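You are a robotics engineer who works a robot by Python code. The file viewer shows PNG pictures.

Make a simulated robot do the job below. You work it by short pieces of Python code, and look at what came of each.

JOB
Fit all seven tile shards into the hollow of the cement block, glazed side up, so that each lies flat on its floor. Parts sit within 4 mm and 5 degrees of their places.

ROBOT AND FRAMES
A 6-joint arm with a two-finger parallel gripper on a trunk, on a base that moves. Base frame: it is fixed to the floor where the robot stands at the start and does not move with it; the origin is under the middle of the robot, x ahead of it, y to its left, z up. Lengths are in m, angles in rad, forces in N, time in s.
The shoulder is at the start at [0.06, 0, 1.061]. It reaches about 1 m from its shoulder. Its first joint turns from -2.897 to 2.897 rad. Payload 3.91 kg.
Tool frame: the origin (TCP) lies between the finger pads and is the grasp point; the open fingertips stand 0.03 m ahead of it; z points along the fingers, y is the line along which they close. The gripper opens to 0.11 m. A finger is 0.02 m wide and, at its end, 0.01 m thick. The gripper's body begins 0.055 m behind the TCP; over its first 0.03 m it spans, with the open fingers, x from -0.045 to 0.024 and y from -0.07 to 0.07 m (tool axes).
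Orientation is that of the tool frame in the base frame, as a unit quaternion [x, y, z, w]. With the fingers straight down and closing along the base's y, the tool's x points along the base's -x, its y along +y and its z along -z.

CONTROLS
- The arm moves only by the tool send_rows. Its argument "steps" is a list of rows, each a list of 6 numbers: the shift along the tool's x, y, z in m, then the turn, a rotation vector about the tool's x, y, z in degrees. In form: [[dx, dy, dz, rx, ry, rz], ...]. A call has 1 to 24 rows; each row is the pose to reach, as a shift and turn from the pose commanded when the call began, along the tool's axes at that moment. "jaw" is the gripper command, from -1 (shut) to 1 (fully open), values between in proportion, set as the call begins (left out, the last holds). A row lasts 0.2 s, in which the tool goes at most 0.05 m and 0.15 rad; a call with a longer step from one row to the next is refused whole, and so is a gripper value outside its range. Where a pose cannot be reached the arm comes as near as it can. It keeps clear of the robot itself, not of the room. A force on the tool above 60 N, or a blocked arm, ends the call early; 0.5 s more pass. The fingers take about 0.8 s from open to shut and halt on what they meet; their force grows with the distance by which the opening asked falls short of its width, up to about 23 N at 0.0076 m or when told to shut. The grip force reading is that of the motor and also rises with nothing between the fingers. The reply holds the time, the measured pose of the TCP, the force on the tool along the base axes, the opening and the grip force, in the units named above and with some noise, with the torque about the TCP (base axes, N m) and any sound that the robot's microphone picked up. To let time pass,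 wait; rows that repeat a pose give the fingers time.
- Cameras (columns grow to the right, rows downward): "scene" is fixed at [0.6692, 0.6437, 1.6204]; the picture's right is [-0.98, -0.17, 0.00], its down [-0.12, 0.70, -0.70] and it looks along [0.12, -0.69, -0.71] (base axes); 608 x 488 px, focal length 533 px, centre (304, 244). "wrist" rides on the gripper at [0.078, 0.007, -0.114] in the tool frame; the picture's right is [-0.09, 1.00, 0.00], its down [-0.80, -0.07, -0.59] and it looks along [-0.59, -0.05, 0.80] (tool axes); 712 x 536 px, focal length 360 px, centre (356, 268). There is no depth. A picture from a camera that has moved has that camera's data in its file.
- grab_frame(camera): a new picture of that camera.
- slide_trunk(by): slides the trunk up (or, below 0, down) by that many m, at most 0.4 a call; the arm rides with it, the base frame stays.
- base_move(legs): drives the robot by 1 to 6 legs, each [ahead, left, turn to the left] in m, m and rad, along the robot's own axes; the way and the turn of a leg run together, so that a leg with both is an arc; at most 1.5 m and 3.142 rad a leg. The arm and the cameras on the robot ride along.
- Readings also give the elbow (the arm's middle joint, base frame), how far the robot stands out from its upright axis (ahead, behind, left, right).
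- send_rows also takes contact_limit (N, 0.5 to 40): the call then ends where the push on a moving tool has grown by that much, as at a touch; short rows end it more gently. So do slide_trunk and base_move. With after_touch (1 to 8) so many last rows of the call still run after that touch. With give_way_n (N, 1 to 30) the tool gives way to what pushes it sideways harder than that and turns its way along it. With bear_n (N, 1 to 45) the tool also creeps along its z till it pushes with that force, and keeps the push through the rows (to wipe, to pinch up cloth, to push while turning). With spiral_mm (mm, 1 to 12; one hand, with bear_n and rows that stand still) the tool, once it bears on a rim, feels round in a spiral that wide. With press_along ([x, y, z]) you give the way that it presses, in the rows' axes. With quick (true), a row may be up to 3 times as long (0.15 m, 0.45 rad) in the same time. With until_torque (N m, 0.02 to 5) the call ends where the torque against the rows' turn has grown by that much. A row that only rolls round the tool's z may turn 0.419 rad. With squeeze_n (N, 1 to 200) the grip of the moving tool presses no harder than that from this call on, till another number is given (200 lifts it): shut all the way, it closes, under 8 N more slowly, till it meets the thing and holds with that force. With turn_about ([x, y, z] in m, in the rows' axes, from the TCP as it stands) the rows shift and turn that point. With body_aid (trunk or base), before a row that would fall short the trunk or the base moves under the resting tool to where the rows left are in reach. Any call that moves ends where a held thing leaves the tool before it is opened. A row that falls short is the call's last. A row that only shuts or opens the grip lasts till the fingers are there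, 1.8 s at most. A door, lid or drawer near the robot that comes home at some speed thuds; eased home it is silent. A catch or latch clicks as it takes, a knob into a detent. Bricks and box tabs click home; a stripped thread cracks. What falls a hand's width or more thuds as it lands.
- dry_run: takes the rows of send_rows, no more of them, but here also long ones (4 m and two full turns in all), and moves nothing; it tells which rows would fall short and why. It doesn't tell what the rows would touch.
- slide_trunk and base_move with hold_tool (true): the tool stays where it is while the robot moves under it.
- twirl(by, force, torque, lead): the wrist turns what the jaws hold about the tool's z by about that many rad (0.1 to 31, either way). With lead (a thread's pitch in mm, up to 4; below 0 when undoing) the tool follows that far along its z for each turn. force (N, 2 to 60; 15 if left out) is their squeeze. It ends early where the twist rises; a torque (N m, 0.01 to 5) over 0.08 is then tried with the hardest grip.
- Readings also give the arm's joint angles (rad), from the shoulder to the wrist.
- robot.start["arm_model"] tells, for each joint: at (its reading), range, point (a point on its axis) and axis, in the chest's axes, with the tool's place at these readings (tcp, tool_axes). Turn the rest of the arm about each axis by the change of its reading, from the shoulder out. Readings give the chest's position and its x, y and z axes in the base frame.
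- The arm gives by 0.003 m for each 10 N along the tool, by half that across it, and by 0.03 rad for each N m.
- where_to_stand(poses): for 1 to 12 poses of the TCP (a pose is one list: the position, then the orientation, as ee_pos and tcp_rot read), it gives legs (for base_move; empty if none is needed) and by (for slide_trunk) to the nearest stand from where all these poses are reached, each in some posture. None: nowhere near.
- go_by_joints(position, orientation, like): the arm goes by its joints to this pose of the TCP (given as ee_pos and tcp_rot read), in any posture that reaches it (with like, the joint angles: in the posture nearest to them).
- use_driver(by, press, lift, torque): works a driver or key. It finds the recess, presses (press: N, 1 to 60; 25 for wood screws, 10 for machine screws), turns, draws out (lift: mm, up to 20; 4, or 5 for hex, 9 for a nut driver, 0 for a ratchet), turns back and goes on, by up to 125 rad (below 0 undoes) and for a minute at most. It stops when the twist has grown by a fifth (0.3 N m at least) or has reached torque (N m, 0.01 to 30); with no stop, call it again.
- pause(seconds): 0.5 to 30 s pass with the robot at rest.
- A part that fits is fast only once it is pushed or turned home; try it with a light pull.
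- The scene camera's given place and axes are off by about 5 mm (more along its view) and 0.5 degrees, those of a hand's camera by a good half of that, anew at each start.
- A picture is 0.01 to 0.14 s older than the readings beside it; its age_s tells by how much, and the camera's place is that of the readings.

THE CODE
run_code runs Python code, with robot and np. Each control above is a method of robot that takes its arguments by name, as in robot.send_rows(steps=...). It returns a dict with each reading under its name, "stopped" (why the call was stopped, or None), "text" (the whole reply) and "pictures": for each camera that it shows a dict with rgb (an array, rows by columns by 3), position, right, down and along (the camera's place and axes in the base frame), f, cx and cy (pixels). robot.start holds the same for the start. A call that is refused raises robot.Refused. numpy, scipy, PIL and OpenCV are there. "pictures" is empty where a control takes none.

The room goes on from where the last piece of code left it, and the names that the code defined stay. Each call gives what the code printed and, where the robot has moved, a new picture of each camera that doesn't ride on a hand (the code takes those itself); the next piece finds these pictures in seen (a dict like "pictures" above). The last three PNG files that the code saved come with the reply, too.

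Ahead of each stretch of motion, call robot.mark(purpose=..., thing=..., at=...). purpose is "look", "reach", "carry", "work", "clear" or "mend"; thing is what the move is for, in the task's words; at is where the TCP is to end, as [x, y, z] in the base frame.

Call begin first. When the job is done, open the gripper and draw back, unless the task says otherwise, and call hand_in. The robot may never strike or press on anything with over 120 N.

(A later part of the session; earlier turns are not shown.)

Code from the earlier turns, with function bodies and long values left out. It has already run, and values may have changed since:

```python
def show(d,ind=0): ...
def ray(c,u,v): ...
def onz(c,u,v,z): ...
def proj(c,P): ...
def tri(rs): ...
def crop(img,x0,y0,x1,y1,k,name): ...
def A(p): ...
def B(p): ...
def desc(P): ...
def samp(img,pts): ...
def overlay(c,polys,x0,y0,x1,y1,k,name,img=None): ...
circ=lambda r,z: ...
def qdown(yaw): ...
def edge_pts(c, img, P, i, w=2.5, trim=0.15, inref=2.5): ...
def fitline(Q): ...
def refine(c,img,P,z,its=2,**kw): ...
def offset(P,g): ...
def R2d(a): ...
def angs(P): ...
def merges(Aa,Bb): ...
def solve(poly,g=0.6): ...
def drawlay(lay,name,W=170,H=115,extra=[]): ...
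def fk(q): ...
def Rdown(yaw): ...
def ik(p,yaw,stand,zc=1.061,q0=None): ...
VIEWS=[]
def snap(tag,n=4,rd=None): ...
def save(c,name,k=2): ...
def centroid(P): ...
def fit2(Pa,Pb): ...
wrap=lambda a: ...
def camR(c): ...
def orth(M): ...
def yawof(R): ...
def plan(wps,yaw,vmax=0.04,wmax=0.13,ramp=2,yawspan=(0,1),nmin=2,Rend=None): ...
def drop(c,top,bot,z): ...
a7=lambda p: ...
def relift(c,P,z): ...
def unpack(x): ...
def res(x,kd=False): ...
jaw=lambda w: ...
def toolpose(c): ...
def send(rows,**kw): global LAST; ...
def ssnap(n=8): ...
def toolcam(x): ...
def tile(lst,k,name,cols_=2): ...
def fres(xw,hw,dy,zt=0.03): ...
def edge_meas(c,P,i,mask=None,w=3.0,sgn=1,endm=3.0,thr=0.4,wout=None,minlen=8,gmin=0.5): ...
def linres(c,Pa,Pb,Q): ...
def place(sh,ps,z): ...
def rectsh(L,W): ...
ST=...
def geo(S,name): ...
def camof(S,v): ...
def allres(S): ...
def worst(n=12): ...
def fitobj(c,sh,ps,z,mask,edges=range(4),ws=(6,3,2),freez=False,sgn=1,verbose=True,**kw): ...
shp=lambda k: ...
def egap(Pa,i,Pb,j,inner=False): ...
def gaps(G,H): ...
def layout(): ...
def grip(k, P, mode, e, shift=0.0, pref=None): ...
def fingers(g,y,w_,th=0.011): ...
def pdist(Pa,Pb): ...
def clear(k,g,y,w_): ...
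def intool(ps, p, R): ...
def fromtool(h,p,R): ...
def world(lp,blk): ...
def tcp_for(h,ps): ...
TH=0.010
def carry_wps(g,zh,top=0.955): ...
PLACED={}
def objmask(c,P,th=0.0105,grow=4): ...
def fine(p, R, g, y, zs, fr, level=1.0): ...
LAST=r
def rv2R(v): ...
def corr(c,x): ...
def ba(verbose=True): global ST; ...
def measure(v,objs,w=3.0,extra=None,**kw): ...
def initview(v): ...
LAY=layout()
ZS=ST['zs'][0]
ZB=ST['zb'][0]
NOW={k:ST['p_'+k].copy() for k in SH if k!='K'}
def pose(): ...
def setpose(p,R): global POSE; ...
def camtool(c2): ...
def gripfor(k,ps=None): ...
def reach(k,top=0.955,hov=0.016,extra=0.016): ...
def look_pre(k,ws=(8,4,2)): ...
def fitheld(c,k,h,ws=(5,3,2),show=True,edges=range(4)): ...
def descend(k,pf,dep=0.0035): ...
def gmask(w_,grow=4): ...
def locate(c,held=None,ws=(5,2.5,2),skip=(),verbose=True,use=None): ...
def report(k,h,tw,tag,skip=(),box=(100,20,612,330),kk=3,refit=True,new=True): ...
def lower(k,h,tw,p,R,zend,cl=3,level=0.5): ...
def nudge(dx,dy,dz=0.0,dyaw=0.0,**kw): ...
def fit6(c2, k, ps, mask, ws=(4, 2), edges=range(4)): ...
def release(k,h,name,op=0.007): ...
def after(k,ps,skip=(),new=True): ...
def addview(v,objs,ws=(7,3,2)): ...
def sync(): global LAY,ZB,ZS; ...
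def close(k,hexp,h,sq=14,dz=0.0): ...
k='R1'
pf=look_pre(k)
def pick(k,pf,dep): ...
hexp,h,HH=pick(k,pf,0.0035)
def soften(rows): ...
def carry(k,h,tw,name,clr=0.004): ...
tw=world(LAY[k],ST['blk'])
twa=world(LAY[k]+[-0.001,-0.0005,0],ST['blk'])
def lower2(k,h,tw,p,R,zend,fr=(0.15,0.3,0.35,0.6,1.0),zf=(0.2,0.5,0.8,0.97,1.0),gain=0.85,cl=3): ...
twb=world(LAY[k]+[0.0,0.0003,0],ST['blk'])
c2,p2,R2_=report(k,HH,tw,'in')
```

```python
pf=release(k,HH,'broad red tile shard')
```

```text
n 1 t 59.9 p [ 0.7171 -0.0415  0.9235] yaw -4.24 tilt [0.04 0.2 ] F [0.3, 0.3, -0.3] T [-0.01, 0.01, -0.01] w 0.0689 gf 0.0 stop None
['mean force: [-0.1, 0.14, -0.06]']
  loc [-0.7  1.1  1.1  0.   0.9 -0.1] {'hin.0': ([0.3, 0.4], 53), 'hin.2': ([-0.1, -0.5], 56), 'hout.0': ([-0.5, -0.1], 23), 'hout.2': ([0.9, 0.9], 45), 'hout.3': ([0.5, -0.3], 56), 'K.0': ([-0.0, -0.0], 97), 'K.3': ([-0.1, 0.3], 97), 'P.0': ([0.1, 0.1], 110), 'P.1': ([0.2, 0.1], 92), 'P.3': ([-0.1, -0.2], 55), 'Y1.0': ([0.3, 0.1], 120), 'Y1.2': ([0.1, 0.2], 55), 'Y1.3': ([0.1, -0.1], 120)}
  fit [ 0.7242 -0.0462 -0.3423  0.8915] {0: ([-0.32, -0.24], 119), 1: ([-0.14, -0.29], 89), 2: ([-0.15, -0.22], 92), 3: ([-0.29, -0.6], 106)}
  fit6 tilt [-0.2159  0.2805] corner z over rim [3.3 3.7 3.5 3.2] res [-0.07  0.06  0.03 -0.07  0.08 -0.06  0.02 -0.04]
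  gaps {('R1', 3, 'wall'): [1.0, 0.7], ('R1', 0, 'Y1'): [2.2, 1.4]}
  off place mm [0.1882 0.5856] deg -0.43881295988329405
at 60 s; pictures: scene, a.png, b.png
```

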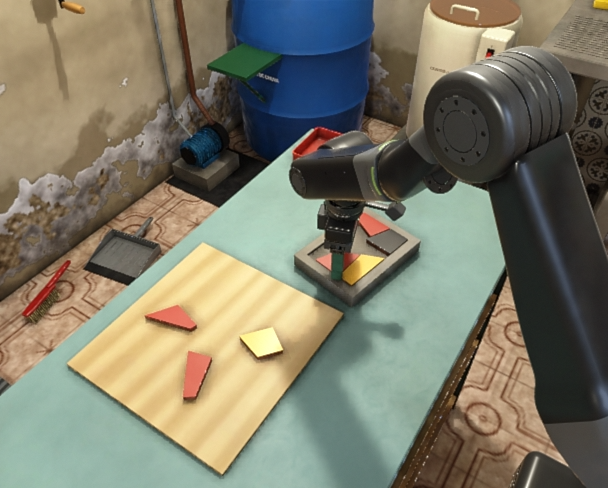

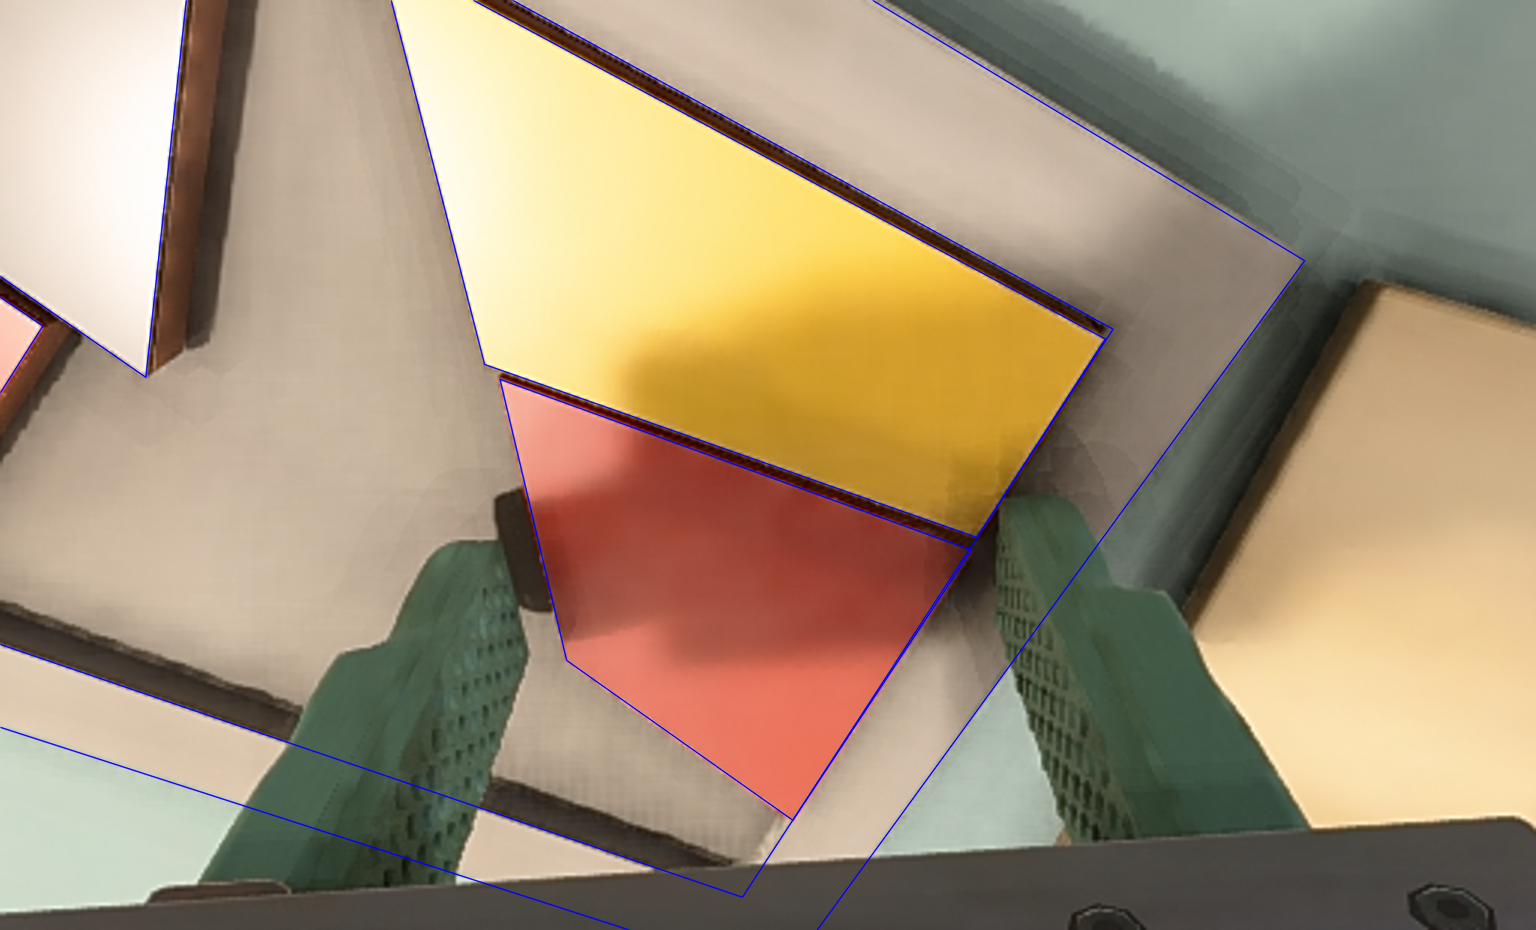

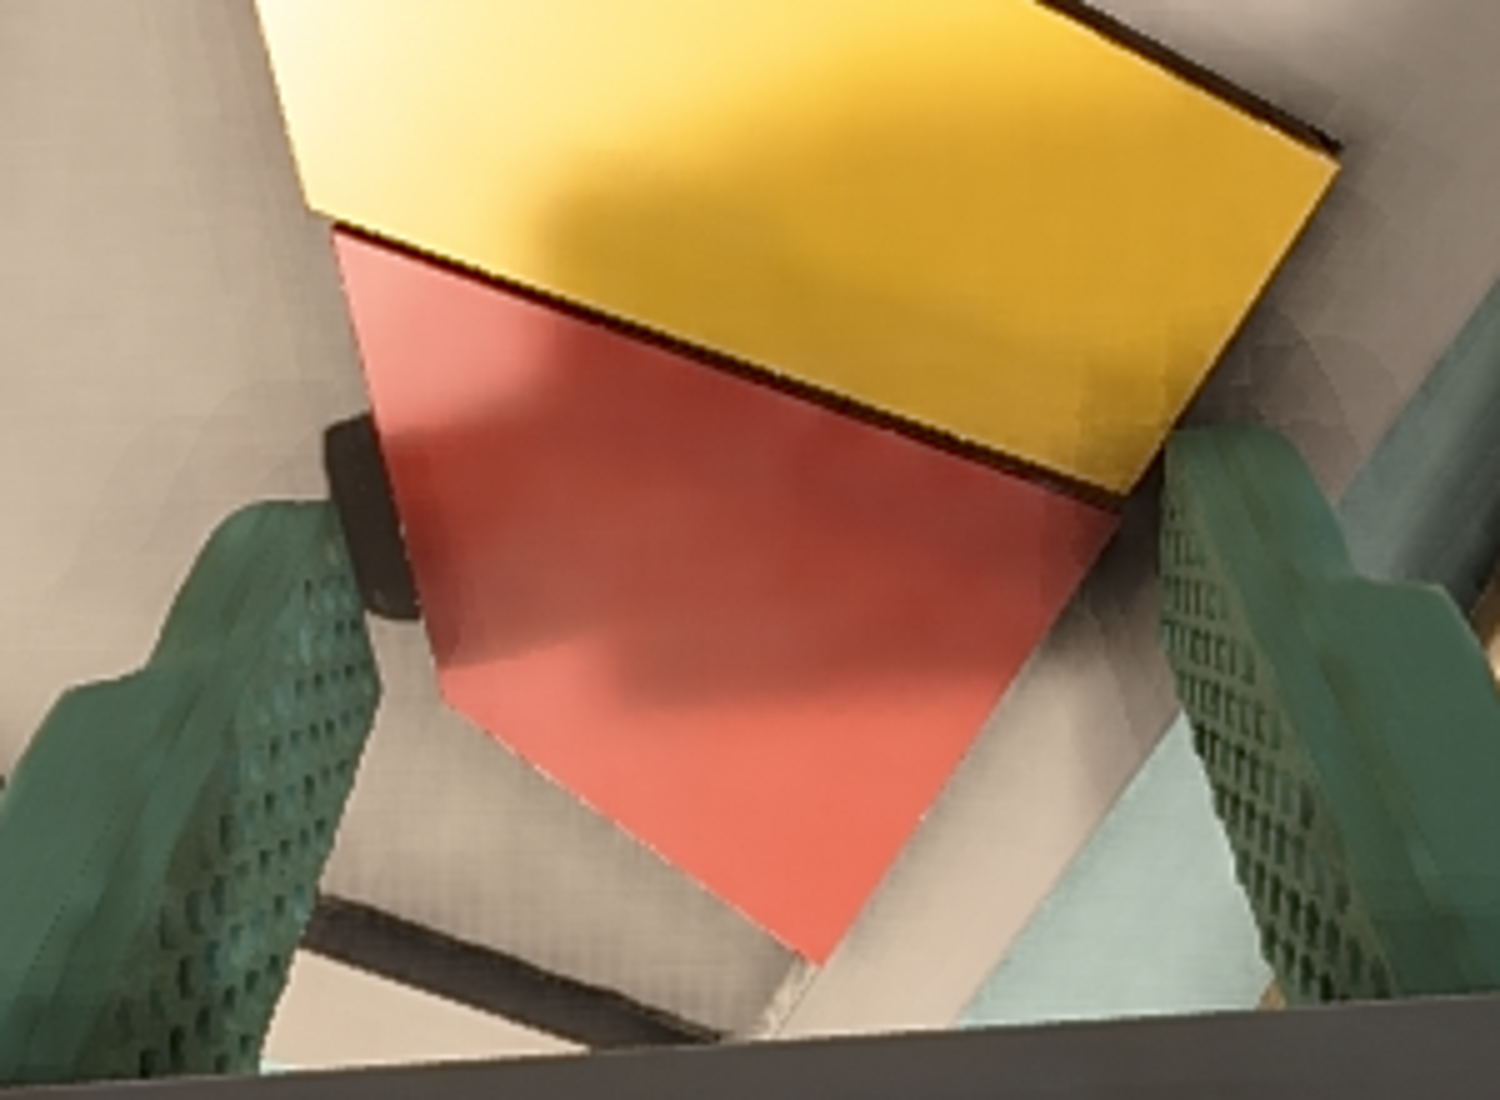

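```python
tag={c['tag']:i for i,c in enumerate(VIEWS)}
ST['p_R1_in']=PLACED['R1'][:3].copy()
addview(tag['preR1'],['R1','R2','R3','Y2','bd'],ws=(5,2))
addview(tag['relR1'],['R1_in','Y1_in',('K_in',[0,3]),'P_in',('hin',[0,2]),'hout'],ws=(2,));ba();worst(6);sync()
setpose(*camtool(camof(ST,tag['relR1'])))
print({a:np.round(b*1000,1).tolist() for a,b in gaps({m:place(shp(m),q,0) for m,q in PLACED.items()},geo(ST,'hin')).items()})
def reach(k,top=0.955,hov=0.016,extra=0.016):
    g,y,wd=gripfor(k);p0,_=pose();d=g-p0[:2];L=np.linalg.norm(d);zh=ZS+0.03+hov
    wps=[np.r_[p0[:2]+d*0.001/L,p0[2]+0.012],np.r_[p0[:2]+d*0.25,top-0.004],np.r_[p0[:2]+d*0.55,top],np.r_[g-d*0.012/L,zh+0.012],np.r_[g,zh]]
    return soften(plan(wps,y,vmax=0.038,yawspan=(0.07,0.93))),g,y,wd
k='R2';rows,g,y,wd=reach(k);t=robot.dry_run(steps=rows)['text'];print(t);assert 'every row is in reach' in t
robot.mark(purpose='reach',thing='pointed red tile shard',at=[float(g[0]),float(g[1]),float(ZS+0.027)])
r=send(rows,jaw=jaw(wd+0.018));print(g,np.degrees(y))
pf=look_pre(k)
```

```text
chi 224.7 n 637
  xw [-3.1  0.9 -1.2  1.1  2.   4.5] +- [0.8 0.8 0.8 0.1 0.4 0.8]
  xs [ 8.1  3.4  1.1 -1.5 -2.5 -6. ] +- [2.  1.8 1.1 1.8 2.1 1.4]
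  fing [ 9.7  0.7 29.9] +- [0.1 0.2 0.7]
  zs [878.3] +- [0.9]
  zb [889.] +- [0.9]
  zbd [866.9] +- [0.9]
  blk [689.8 -92.2 959.9] +- [0.4 0.3 1.1]
  hin [170.9 115. ] +- [0.3 0.2]
  hout [204.4 149.8] +- [0.3 0.2]
  bd [ 918.1  146.5 1162.8  339.8  329.4] +- [0.5 0.3 1.1 0.5 0.5]
  zin [891.8] +- [0.9]
(27, 'hin', 3, array([-0.89, -1.47]), 0.22, 62)
(0, 'hin', 3, array([1.26, 1.3 ]), 0.05, 56)
(7, 'hout', 3, array([0.95, 1.  ]), 0.1, 51)
(27, 'hout', 2, array([0.93, 0.99]), 0.23, 41)
(20, 'hout', 3, array([0.39, 0.98]), 0.21, 24)
(8, 'hout', 3, array([0.76, 0.9 ]), 0.12, 38)
median 0.12807418535390425
gap [3.081  0.8464] rms 0.12335276398018132
{('K', 1, 'wall'): [1.0, 1.4], ('K', 2, 'wall'): [1.2, 1.4], ('Y1', 3, 'wall'): [1.1, 1.5], ('Y1', 2, 'wall'): [1.2, 1.4], ('R1', 3, 'wall'): [1.0, 0.6], ('P', 3, 'wall'): [0.9, 1.0], ('P', 2, 'wall'): [1.0, 1.5], ('R1', 0, 'Y1'): [1.9, 1.1], ('P', 1, 'K'): [2.6, 2.8]}
every row is in reach
n 13 t 63.7 p [0.9934 0.1164 0.9236] yaw -8.31 tilt [-0.23 -0.18] F [0.0, -0.7, -0.1] T [0.03, 0.02, -0.01] w 0.0582 gf 0.0 stop None
[0.9955 0.1156] -8.427550626508985
  fit [ 0.9908  0.1225 -0.0147  0.8788] {0: ([-0.04, -0.06], 31), 1: ([0.08, 0.07], 120), 2: ([0.0, -0.05], 106), 3: ([-0.03, 0.28], 117)}
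  was [ 0.9911  0.1223 -0.0105] 0.8782789319208414
at 64 s; pictures: scene, a.png
```

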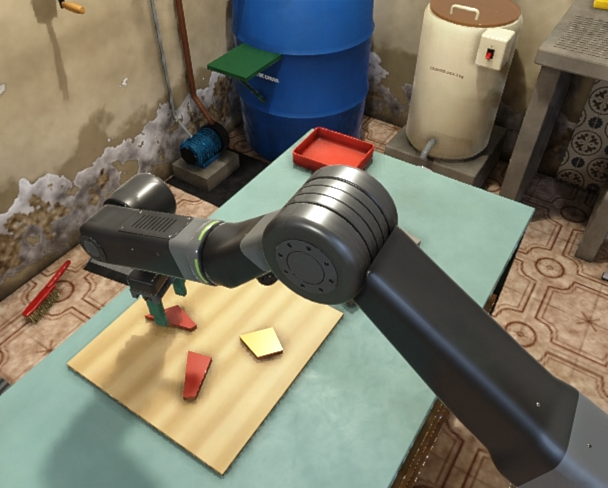

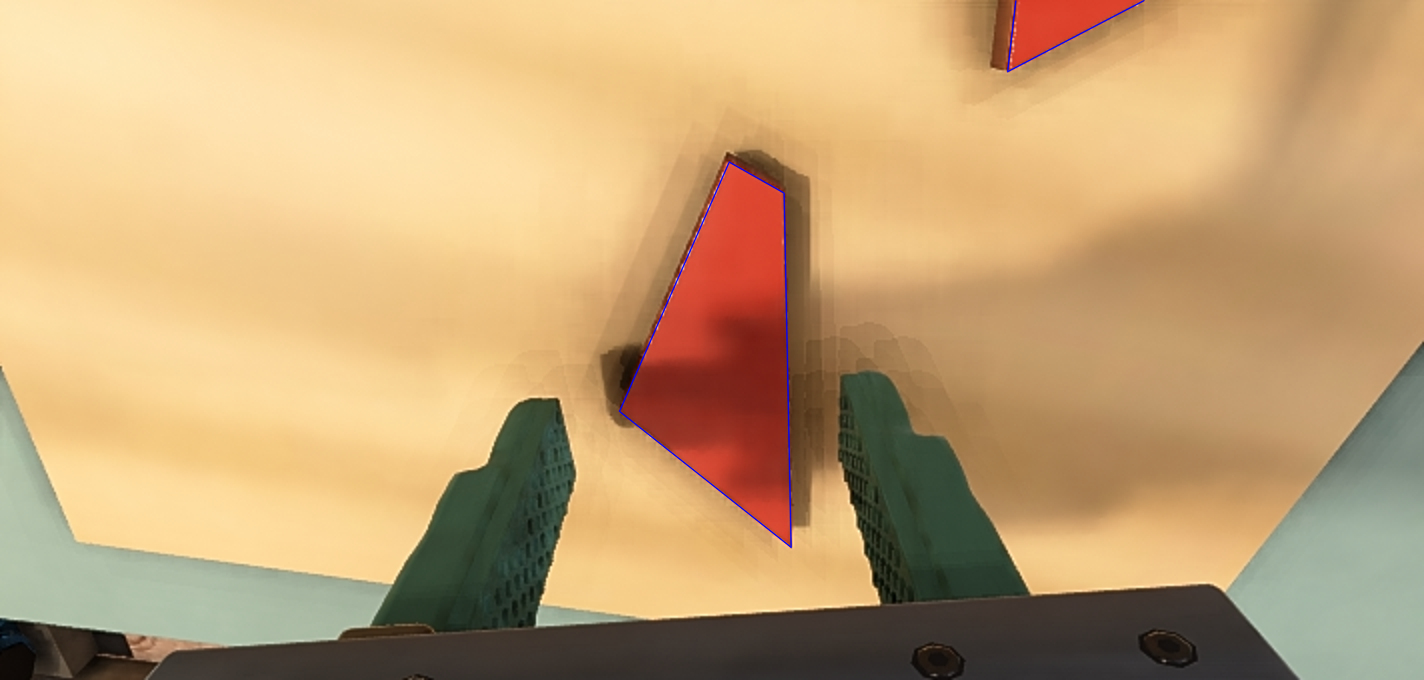

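```python
def descend(k,pf,dep=0.0035):
    g,y,wd=gripfor(k,pf);p,R=pose();z=pf[3]+0.03-dep
    rows=fine(p,R,g,y,p[2]+(z-p[2])*np.array([0.2,0.55,0.82,0.95,1.0]),[0.45,0.85,1,1,1],level=0.4)
    r=send(rows);c=snap('at'+k,rd=r)
    hexp=intool(pf,np.r_[g,z],Rdown(y));h=fitheld(c,k,hexp,ws=(8,4,2))
    print('  expected',hexp,'got',h,'pad depth',round((0.03-h[3])*1000,1));return hexp,h
def pick(k,pf,dep):
    hexp,h=descend(k,pf,dep=dep);d=0.03-h[3]
    if abs(h[0]-hexp[0])>0.0035 or abs(h[1]-hexp[1])>0.005 or not 0.0005<d<0.0075: print('not closing');return hexp,h,None
    dz=0.0 if 0.003<d<0.0052 else (0.0038-d if d<0.003 else 0.0046-d)
    return hexp,h,close(k,hexp,h,dz=dz)
hexp,h,HH=pick(k,pf,0.0037)
```

```text
n 5 t 65.2 p [0.997  0.1162 0.9033] yaw -8.61 tilt [ 0.07 -0.15] F [-0.4, -0.7, -0.7] T [0.01, 0.05, 0.01] w 0.0582 gf 0.1 stop None
  fit [ 0.9918  0.123  -0.0141  0.8772] {0: ([0.01, -0.07], 34), 1: ([0.22, -0.1], 115), 2: ([0.0, -0.03], 112), 3: ([-0.14, 0.33], 119)}
  expected [-0.0053  0.006   0.1366  0.0263] got [-0.0061  0.006   0.1362  0.0261] pad depth 3.9
n 1 t 66.4 p [0.9961 0.1145 0.9042] yaw -8.71 tilt [-0.2  -0.08] F [0.4, 0.3, -0.1] T [0.0, -0.02, 0.03] w 0.0396 gf 13.1 stop None
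['mean force: [-0.24, 0.03, -0.01]']
  fit [ 0.991   0.1213 -0.016   0.878 ] {0: ([0.01, -0.11], 35), 1: ([0.18, -0.01], 109), 2: ([0.02, -0.07], 109), 3: ([-0.07, 0.4], 75)}
  held [-0.0059  0.006   0.136   0.0263] pad depth 3.7
at 66 s; pictures: scene, a.png
```

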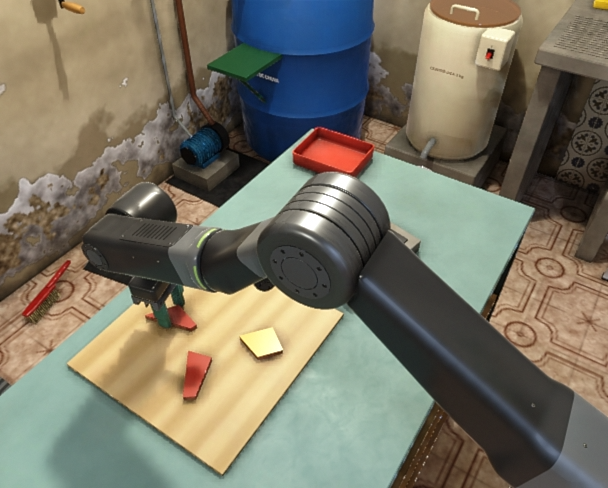

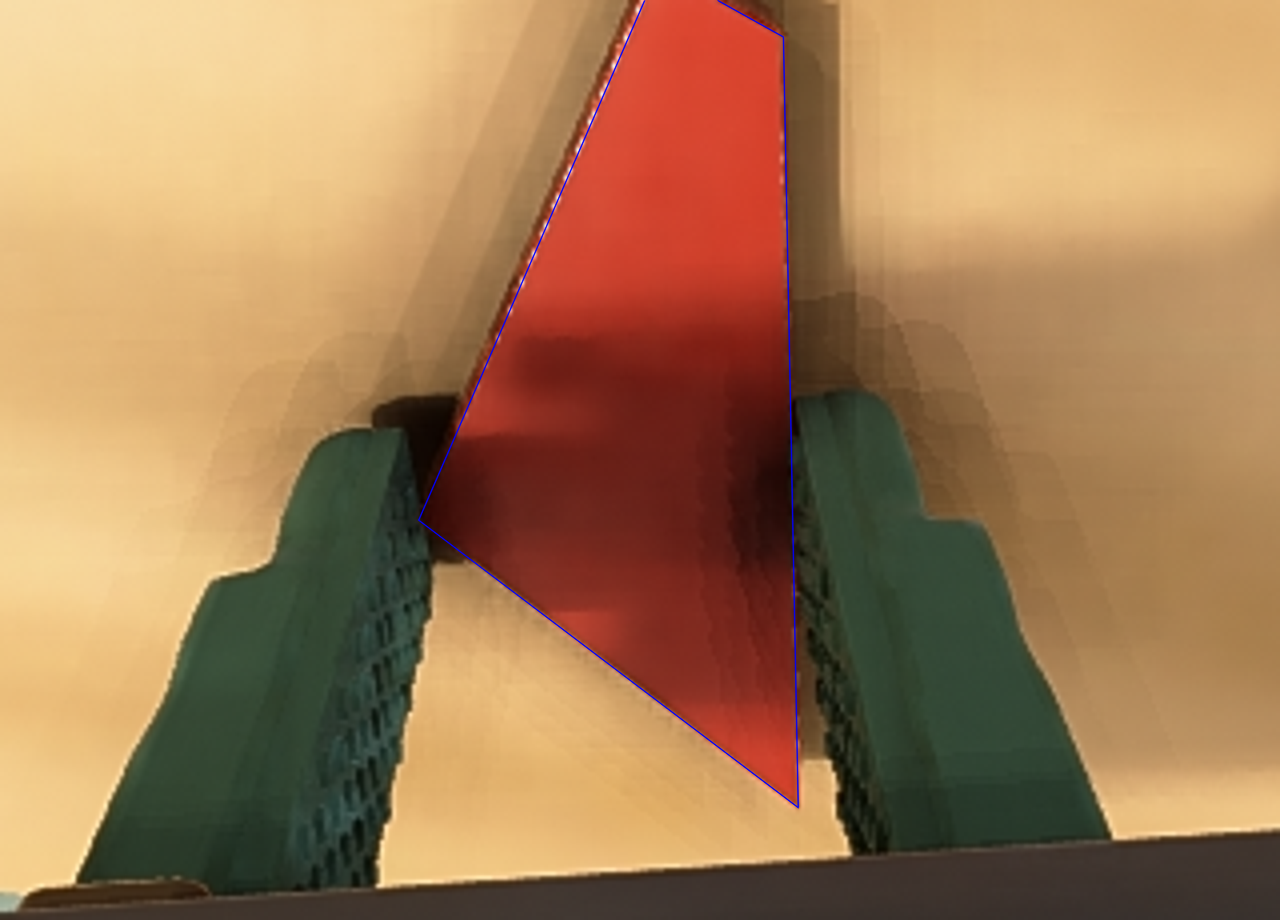

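```python
tag={c['tag']:i for i,c in enumerate(VIEWS)}
addview(tag['preR2'],['R2','R3','bd'],ws=(4,2));addview(tag['atR2'],['R2','bd'],ws=(6,3,2));sync()
HH=fitheld(VIEWS[-1],k,HH,ws=(3,2),show=False);print(HH)
def gapsfor(k,ps):
    G={m:place(shp(m),q,0) for m,q in PLACED.items()};G[k]=place(shp(k),ps,0)
    return {a:np.round(b*1000,1).tolist() for a,b in gaps(G,geo(ST,'hin')).items() if k in a}
tw=world(LAY[k],ST['blk']);print(gapsfor(k,tw))
twa=world(LAY[k]+[0.0004,-0.001,0],ST['blk']);print(gapsfor(k,twa))
r=carry(k,HH,twa,'pointed red tile shard',clr=0.004)
c2,p2,R2_=report(k,HH,tw,'hover')
P6=fit6(c2,k,fromtool(HH,p2,R2_),gmask(LAST['width'],2))
```

```text
gap [3.0846 0.8417] rms 0.1359790141301715
  fit [ 0.9911  0.1213 -0.0153  0.8779] {0: ([0.02, -0.07], 35), 1: ([0.06, 0.01], 108), 2: ([-0.01, -0.01], 109), 3: ([-0.01, 0.09], 75)}
[-0.0059  0.006   0.1366  0.0264]
{('R2', 0, 'wall'): [0.9, 0.9], ('K', 0, 'R2'): [2.5, 2.8], ('Y1', 0, 'R2'): [2.4, 2.5], ('R1', 1, 'R2'): [3.9, 3.6]}
{('R2', 0, 'wall'): [1.9, 1.9], ('K', 0, 'R2'): [2.9, 3.2], ('Y1', 0, 'R2'): [2.6, 2.7], ('R1', 1, 'R2'): [4.1, 3.7]}
every row is in reach [ 0.6812 -0.0935] -3.6481478549008637 0.9319825601069519
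n 16 t 70.3 p [ 0.6811 -0.0919  0.9306] yaw -3.58 tilt [0.22 0.11] F [0.3, 0.1, -0.1] T [0.0, -0.03, 0.0] w 0.0396 gf 13.7 stop None
  fit [ 0.6755 -0.0855  0.077   0.9046] {0: ([0.08, 0.07], 35), 1: ([-0.5, -0.0], 90), 2: ([0.27, -0.15], 112), 3: ([-0.03, -0.55], 73)}
  inhand [-0.0061  0.0059  0.1395  0.0259] was [-0.0059  0.006   0.1366  0.0264]
  loc [ 0.7 -0.8 -0.7 -0.9  0.7  0.2] {'hin.0': ([0.0, -0.1], 103), 'hin.2': ([-0.4, -0.5], 17), 'hout.0': ([-0.5, 0.0], 52), 'hout.2': ([0.4, 0.4], 33), 'hout.3': ([0.6, 0.5], 70), 'K.0': ([0.1, 0.0], 94), 'K.1': ([0.5, 0.1], 90), 'K.2': ([0.7, 0.3], 100), 'K.3': ([0.1, 0.1], 100), 'P.0': ([-0.1, 0.3], 91), 'P.1': ([0.1, -0.0], 120), 'P.2': ([-0.1, -0.6], 120), 'P.3': ([-0.4, -0.4], 51), 'Y1.1': ([-0.1, -0.1], 57), 'Y1.2': ([-0.1, -0.2], 70), 'Y1.3': ([0.0, -0.2], 119), 'R1.0': ([-0.1, -0.1], 55), 'R1.3': ([0.0, 0.0], 41)}
  tool [ 0.6815 -0.0929  0.9308] tilt [0.1657 0.0606] err(block axes) mm [ 1.1418 -0.9857] deg 0.07 tip over rim 10.7 bottom over rim 5.6
  gaps {('R2', 0, 'wall'): [1.9, 1.9], ('K', 0, 'R2'): [3.6, 3.9], ('Y1', 0, 'R2'): [2.0, 2.0], ('R1', 1, 'R2'): [3.5, 3.0]}
  fit6 tilt [1.8379 0.6833] corner z over rim [18.  17.7 16.1 16.7] res [ 0.01  0.05 -0.33  0.26  0.03 -0.03  0.15 -0.24]
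at 70 s; pictures: scene, a.png
```

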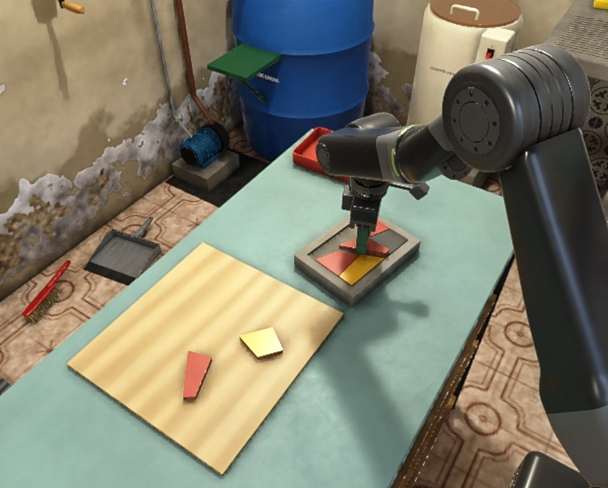

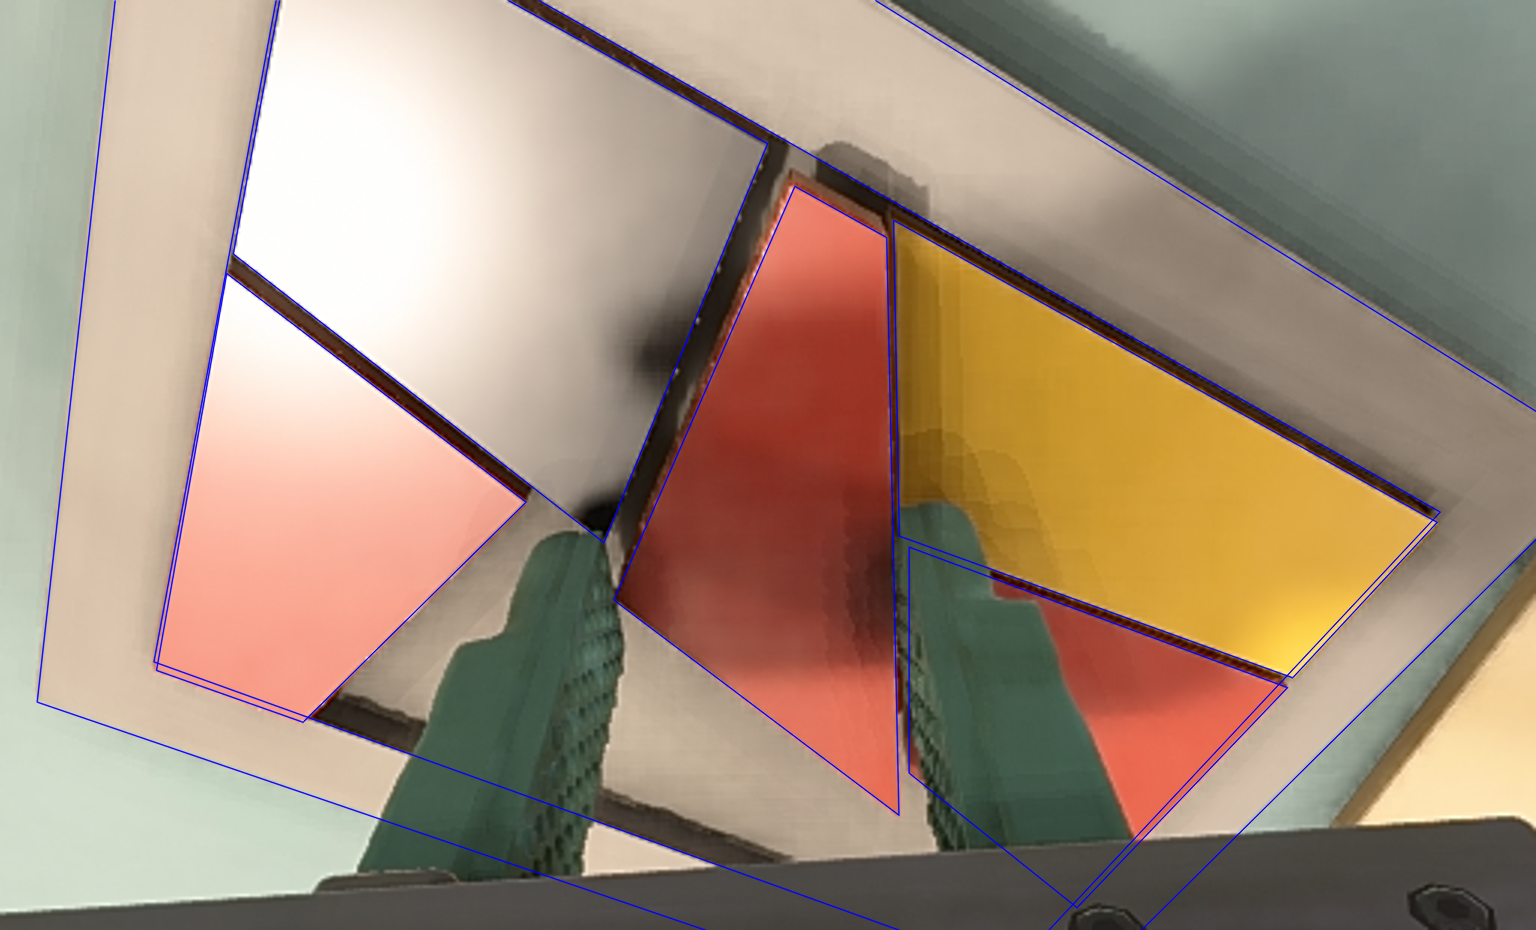

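```python
twb=world(LAY[k]+[0.0003,0.0,0],ST['blk'])
r=lower2(k,HH,twb,p2,R2_,ZB+0.0028+0.0313+0.0005,fr=(0.2,0.4,0.5,0.7,1.0))
c2,p2,R2_=report(k,HH,tw,'in')
```

```text
n 5 t 71.6 p [ 0.6806 -0.0935  0.9244] yaw -3.57 tilt [0.3  0.03] F [-0.3, 0.3, -0.3] T [0.01, 0.0, -0.01] w 0.0396 gf 13.4 stop None
  fit [ 0.6749 -0.0872  0.0784  0.8988] {0: ([0.11, 0.06], 35), 1: ([-0.45, -0.02], 100), 2: ([0.33, -0.17], 112), 3: ([-0.05, -0.53], 72)}
  inhand [-0.0062  0.0059  0.1406  0.0256] was [-0.0059  0.006   0.1366  0.0264]
  loc [ 1.   0.1 -0.   0.2 -0.3  0.8] {'hin.0': ([0.0, -0.1], 94), 'hout.0': ([-0.4, 0.0], 59), 'hout.2': ([0.3, 0.3], 33), 'hout.3': ([0.6, 0.7], 68), 'K.0': ([0.3, 0.1], 81), 'K.1': ([0.6, 0.1], 94), 'K.2': ([0.8, 0.4], 103), 'K.3': ([0.1, 0.0], 99), 'P.0': ([-0.1, 0.3], 72), 'P.1': ([0.1, 0.0], 120), 'P.2': ([-0.1, -0.7], 119), 'P.3': ([-0.5, -0.4], 53), 'Y1.0': ([0.7, 0.6], 18), 'Y1.1': ([-0.1, -0.2], 57), 'Y1.2': ([-0.1, -0.1], 72), 'Y1.3': ([0.0, -0.2], 120), 'R1.0': ([-0.1, -0.0], 55), 'R1.3': ([0.0, 0.0], 41)}
  tool [ 0.6807 -0.0933  0.9234] tilt [0.246  0.0374] err(block axes) mm [ 0.353  -0.6038] deg 0.09 tip over rim 3.3 bottom over rim -1.7
  gaps {('R2', 0, 'wall'): [1.5, 1.5], ('K', 0, 'R2'): [2.9, 3.1], ('Y1', 0, 'R2'): [2.5, 2.5], ('R1', 1, 'R2'): [3.9, 3.5]}
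at 72 s; pictures: scene, a.png
```

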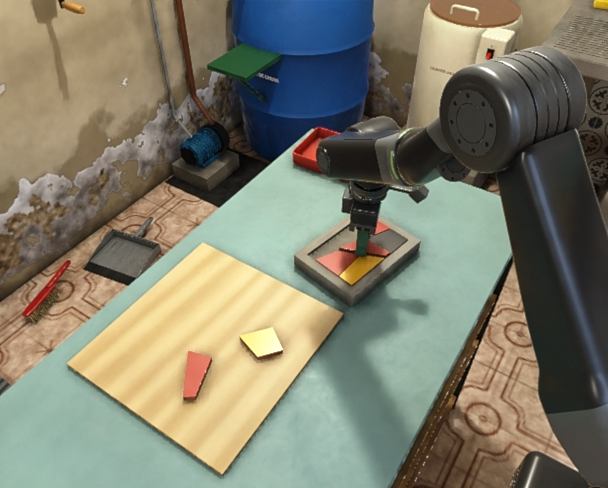

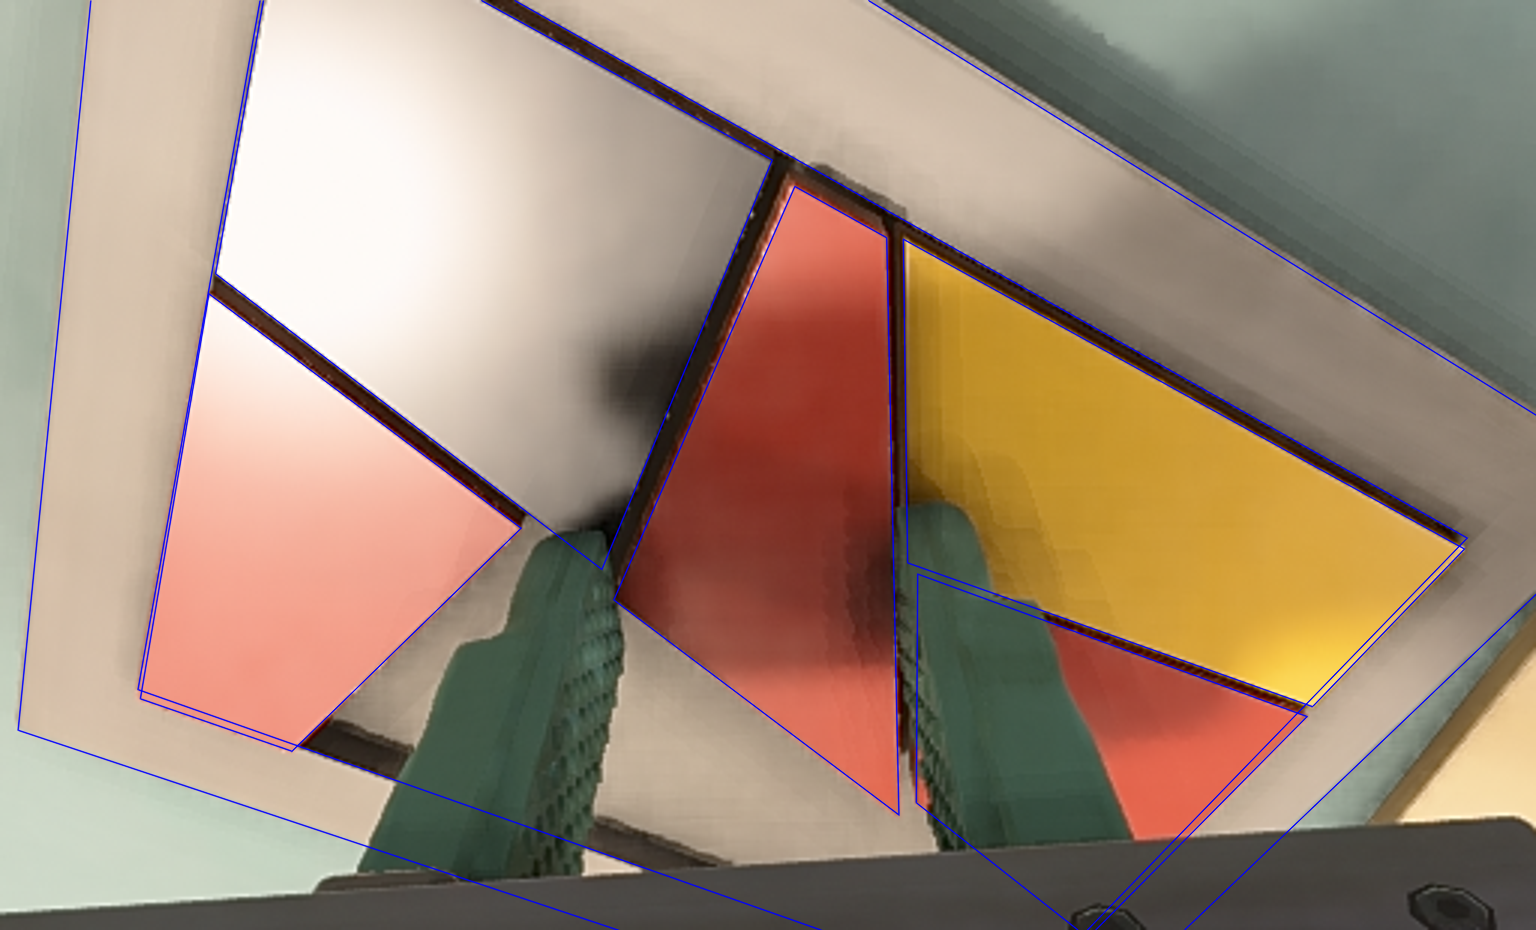

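```python
pf=release(k,HH,'pointed red tile shard')
```

```text
n 1 t 72.4 p [ 0.68   -0.0911  0.9241] yaw -3.56 tilt [0.24 0.26] F [-0.1, -0.6, -0.5] T [0.03, -0.02, -0.01] w 0.0469 gf 0.1 stop None
['mean force: [-0.21, 0.17, -0.32]']
  loc [-0.2 -1.2 -1.1 -1.3  0.3  1. ] {'hin.0': ([-0.0, -0.1], 100), 'hout.0': ([-0.5, 0.0], 58), 'hout.2': ([0.6, 0.5], 30), 'hout.3': ([0.5, 0.6], 69), 'K.1': ([0.6, 0.1], 94), 'K.2': ([0.6, 0.2], 103), 'K.3': ([0.1, 0.0], 99), 'P.0': ([-0.2, 0.4], 28), 'P.1': ([0.1, 0.0], 117), 'P.2': ([-0.2, -0.8], 118), 'P.3': ([-0.4, -0.3], 51), 'Y1.0': ([0.3, -0.4], 85), 'Y1.1': ([-0.1, -0.2], 39), 'Y1.2': ([-0.1, -0.2], 72), 'Y1.3': ([-0.0, -0.2], 120), 'R1.0': ([-0.2, -0.1], 36), 'R1.1': ([-0.1, -0.0], 39), 'R1.3': ([0.0, -0.0], 26)}
  fit [ 0.6755 -0.0861  0.0745  0.8913] {0: ([-0.05, -0.07], 33), 1: ([-0.82, 0.04], 113), 2: ([-0.65, -0.62], 116), 3: ([-0.36, -0.31], 119)}
  fit6 tilt [0.886  0.1032] corner z over rim [4.3 4.2 3.6 4.1] res [ 0.06 -0.01 -0.28  0.22  0.02 -0.02  0.16 -0.25]
  gaps {('R2', 0, 'wall'): [1.1, 1.1], ('K', 0, 'R2'): [3.6, 3.9], ('Y1', 0, 'R2'): [1.6, 1.6], ('R1', 1, 'R2'): [3.1, 2.6]}
  off place mm [ 1.1229 -0.2187] deg 0.09117940924314115
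at 72 s; pictures: scene, a.png, b.png
```

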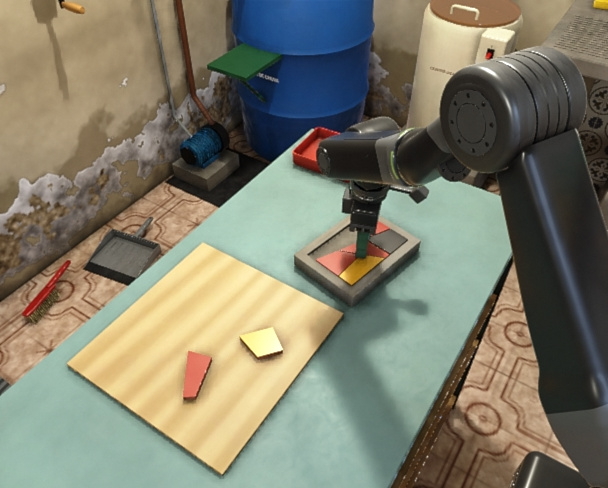

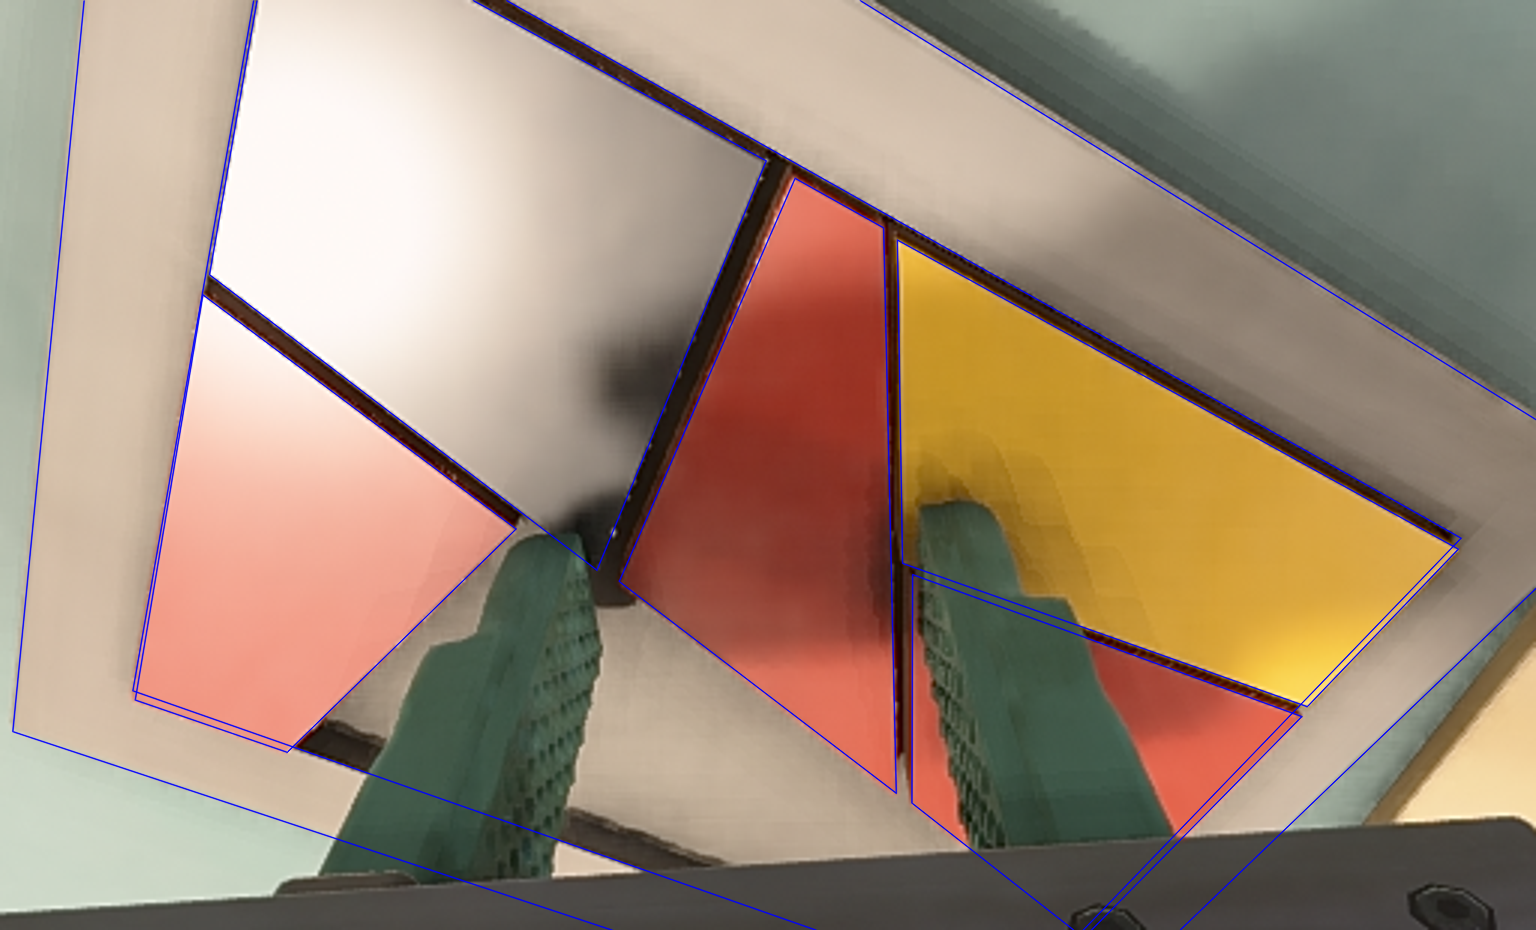

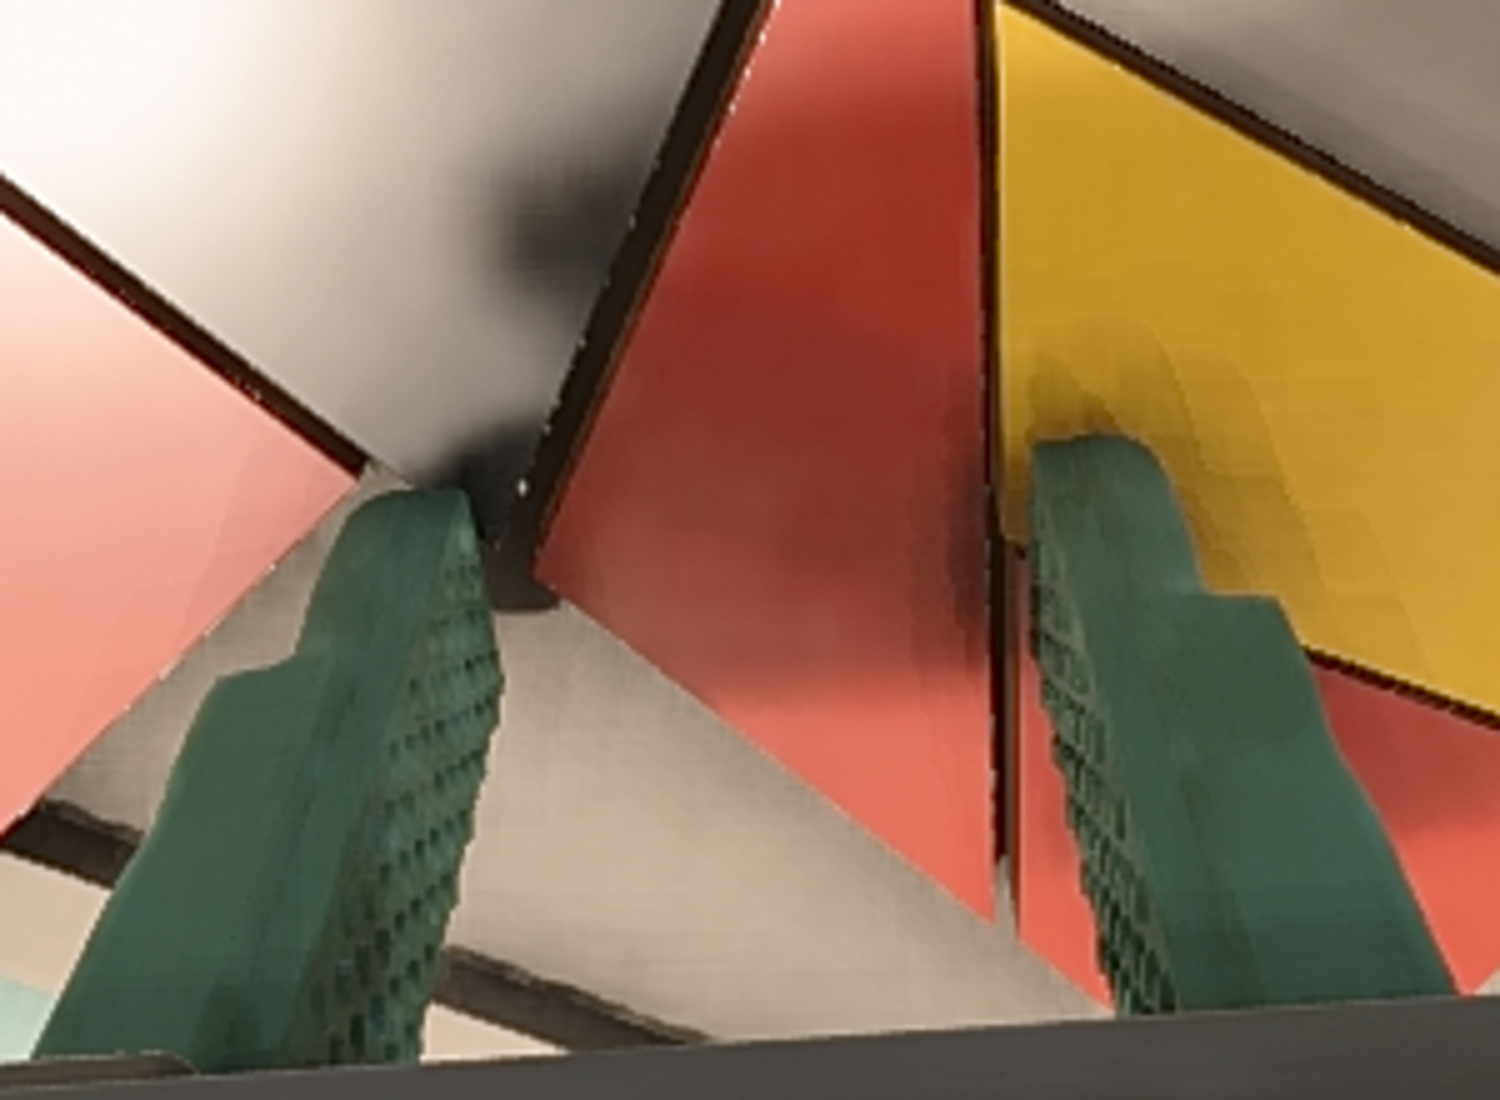

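```python
tag={c['tag']:i for i,c in enumerate(VIEWS)}
ST['p_R2_in']=PLACED['R2'][:3].copy()
addview(tag['relR2'],['R2_in','R1_in','Y1_in',('K_in',[1,2,3]),'P_in',('hin',[0]),'hout'],ws=(2,));sync()
setpose(*camtool(camof(ST,tag['relR2'])))
k='R3';print(gapsfor(k,world(LAY[k],ST['blk'])))
rows,g,y,wd=reach(k);t=robot.dry_run(steps=rows)['text'];print(t);assert 'every row is in reach' in t
robot.mark(purpose='reach',thing='long red tile shard',at=[float(g[0]),float(g[1]),float(ZS+0.027)])
r=send(rows,jaw=jaw(wd+0.018));print(g,np.degrees(y))
pf=look_pre(k)
```

```text
gap [3.1728 0.7466] rms 0.1363495716256266
{('R3', 0, 'wall'): [1.0, 0.8], ('R3', 3, 'wall'): [0.7, 0.6], ('R3', 1, 'R2'): [3.4, 3.2], ('R1', 2, 'R3'): [3.9, 3.8]}
every row is in reach
n 16 t 76.4 p [0.9193 0.1961 0.9216] yaw -77.24 tilt [ 0.01 -0.37] F [0.3, -0.6, -0.3] T [0.03, 0.04, -0.01] w 0.0578 gf 0.1 stop None
[0.9203 0.1973] -77.01446504337407
  fit [ 0.9186  0.2225 -0.0079  0.8769] {0: ([-0.29, 0.5], 52), 1: ([-0.92, 0.26], 119), 2: ([0.49, -0.32], 83), 3: ([0.19, -0.34], 115)}
  was [ 0.9196  0.2226 -0.0113] 0.8781136156405415
at 76 s; pictures: scene, a.png
```

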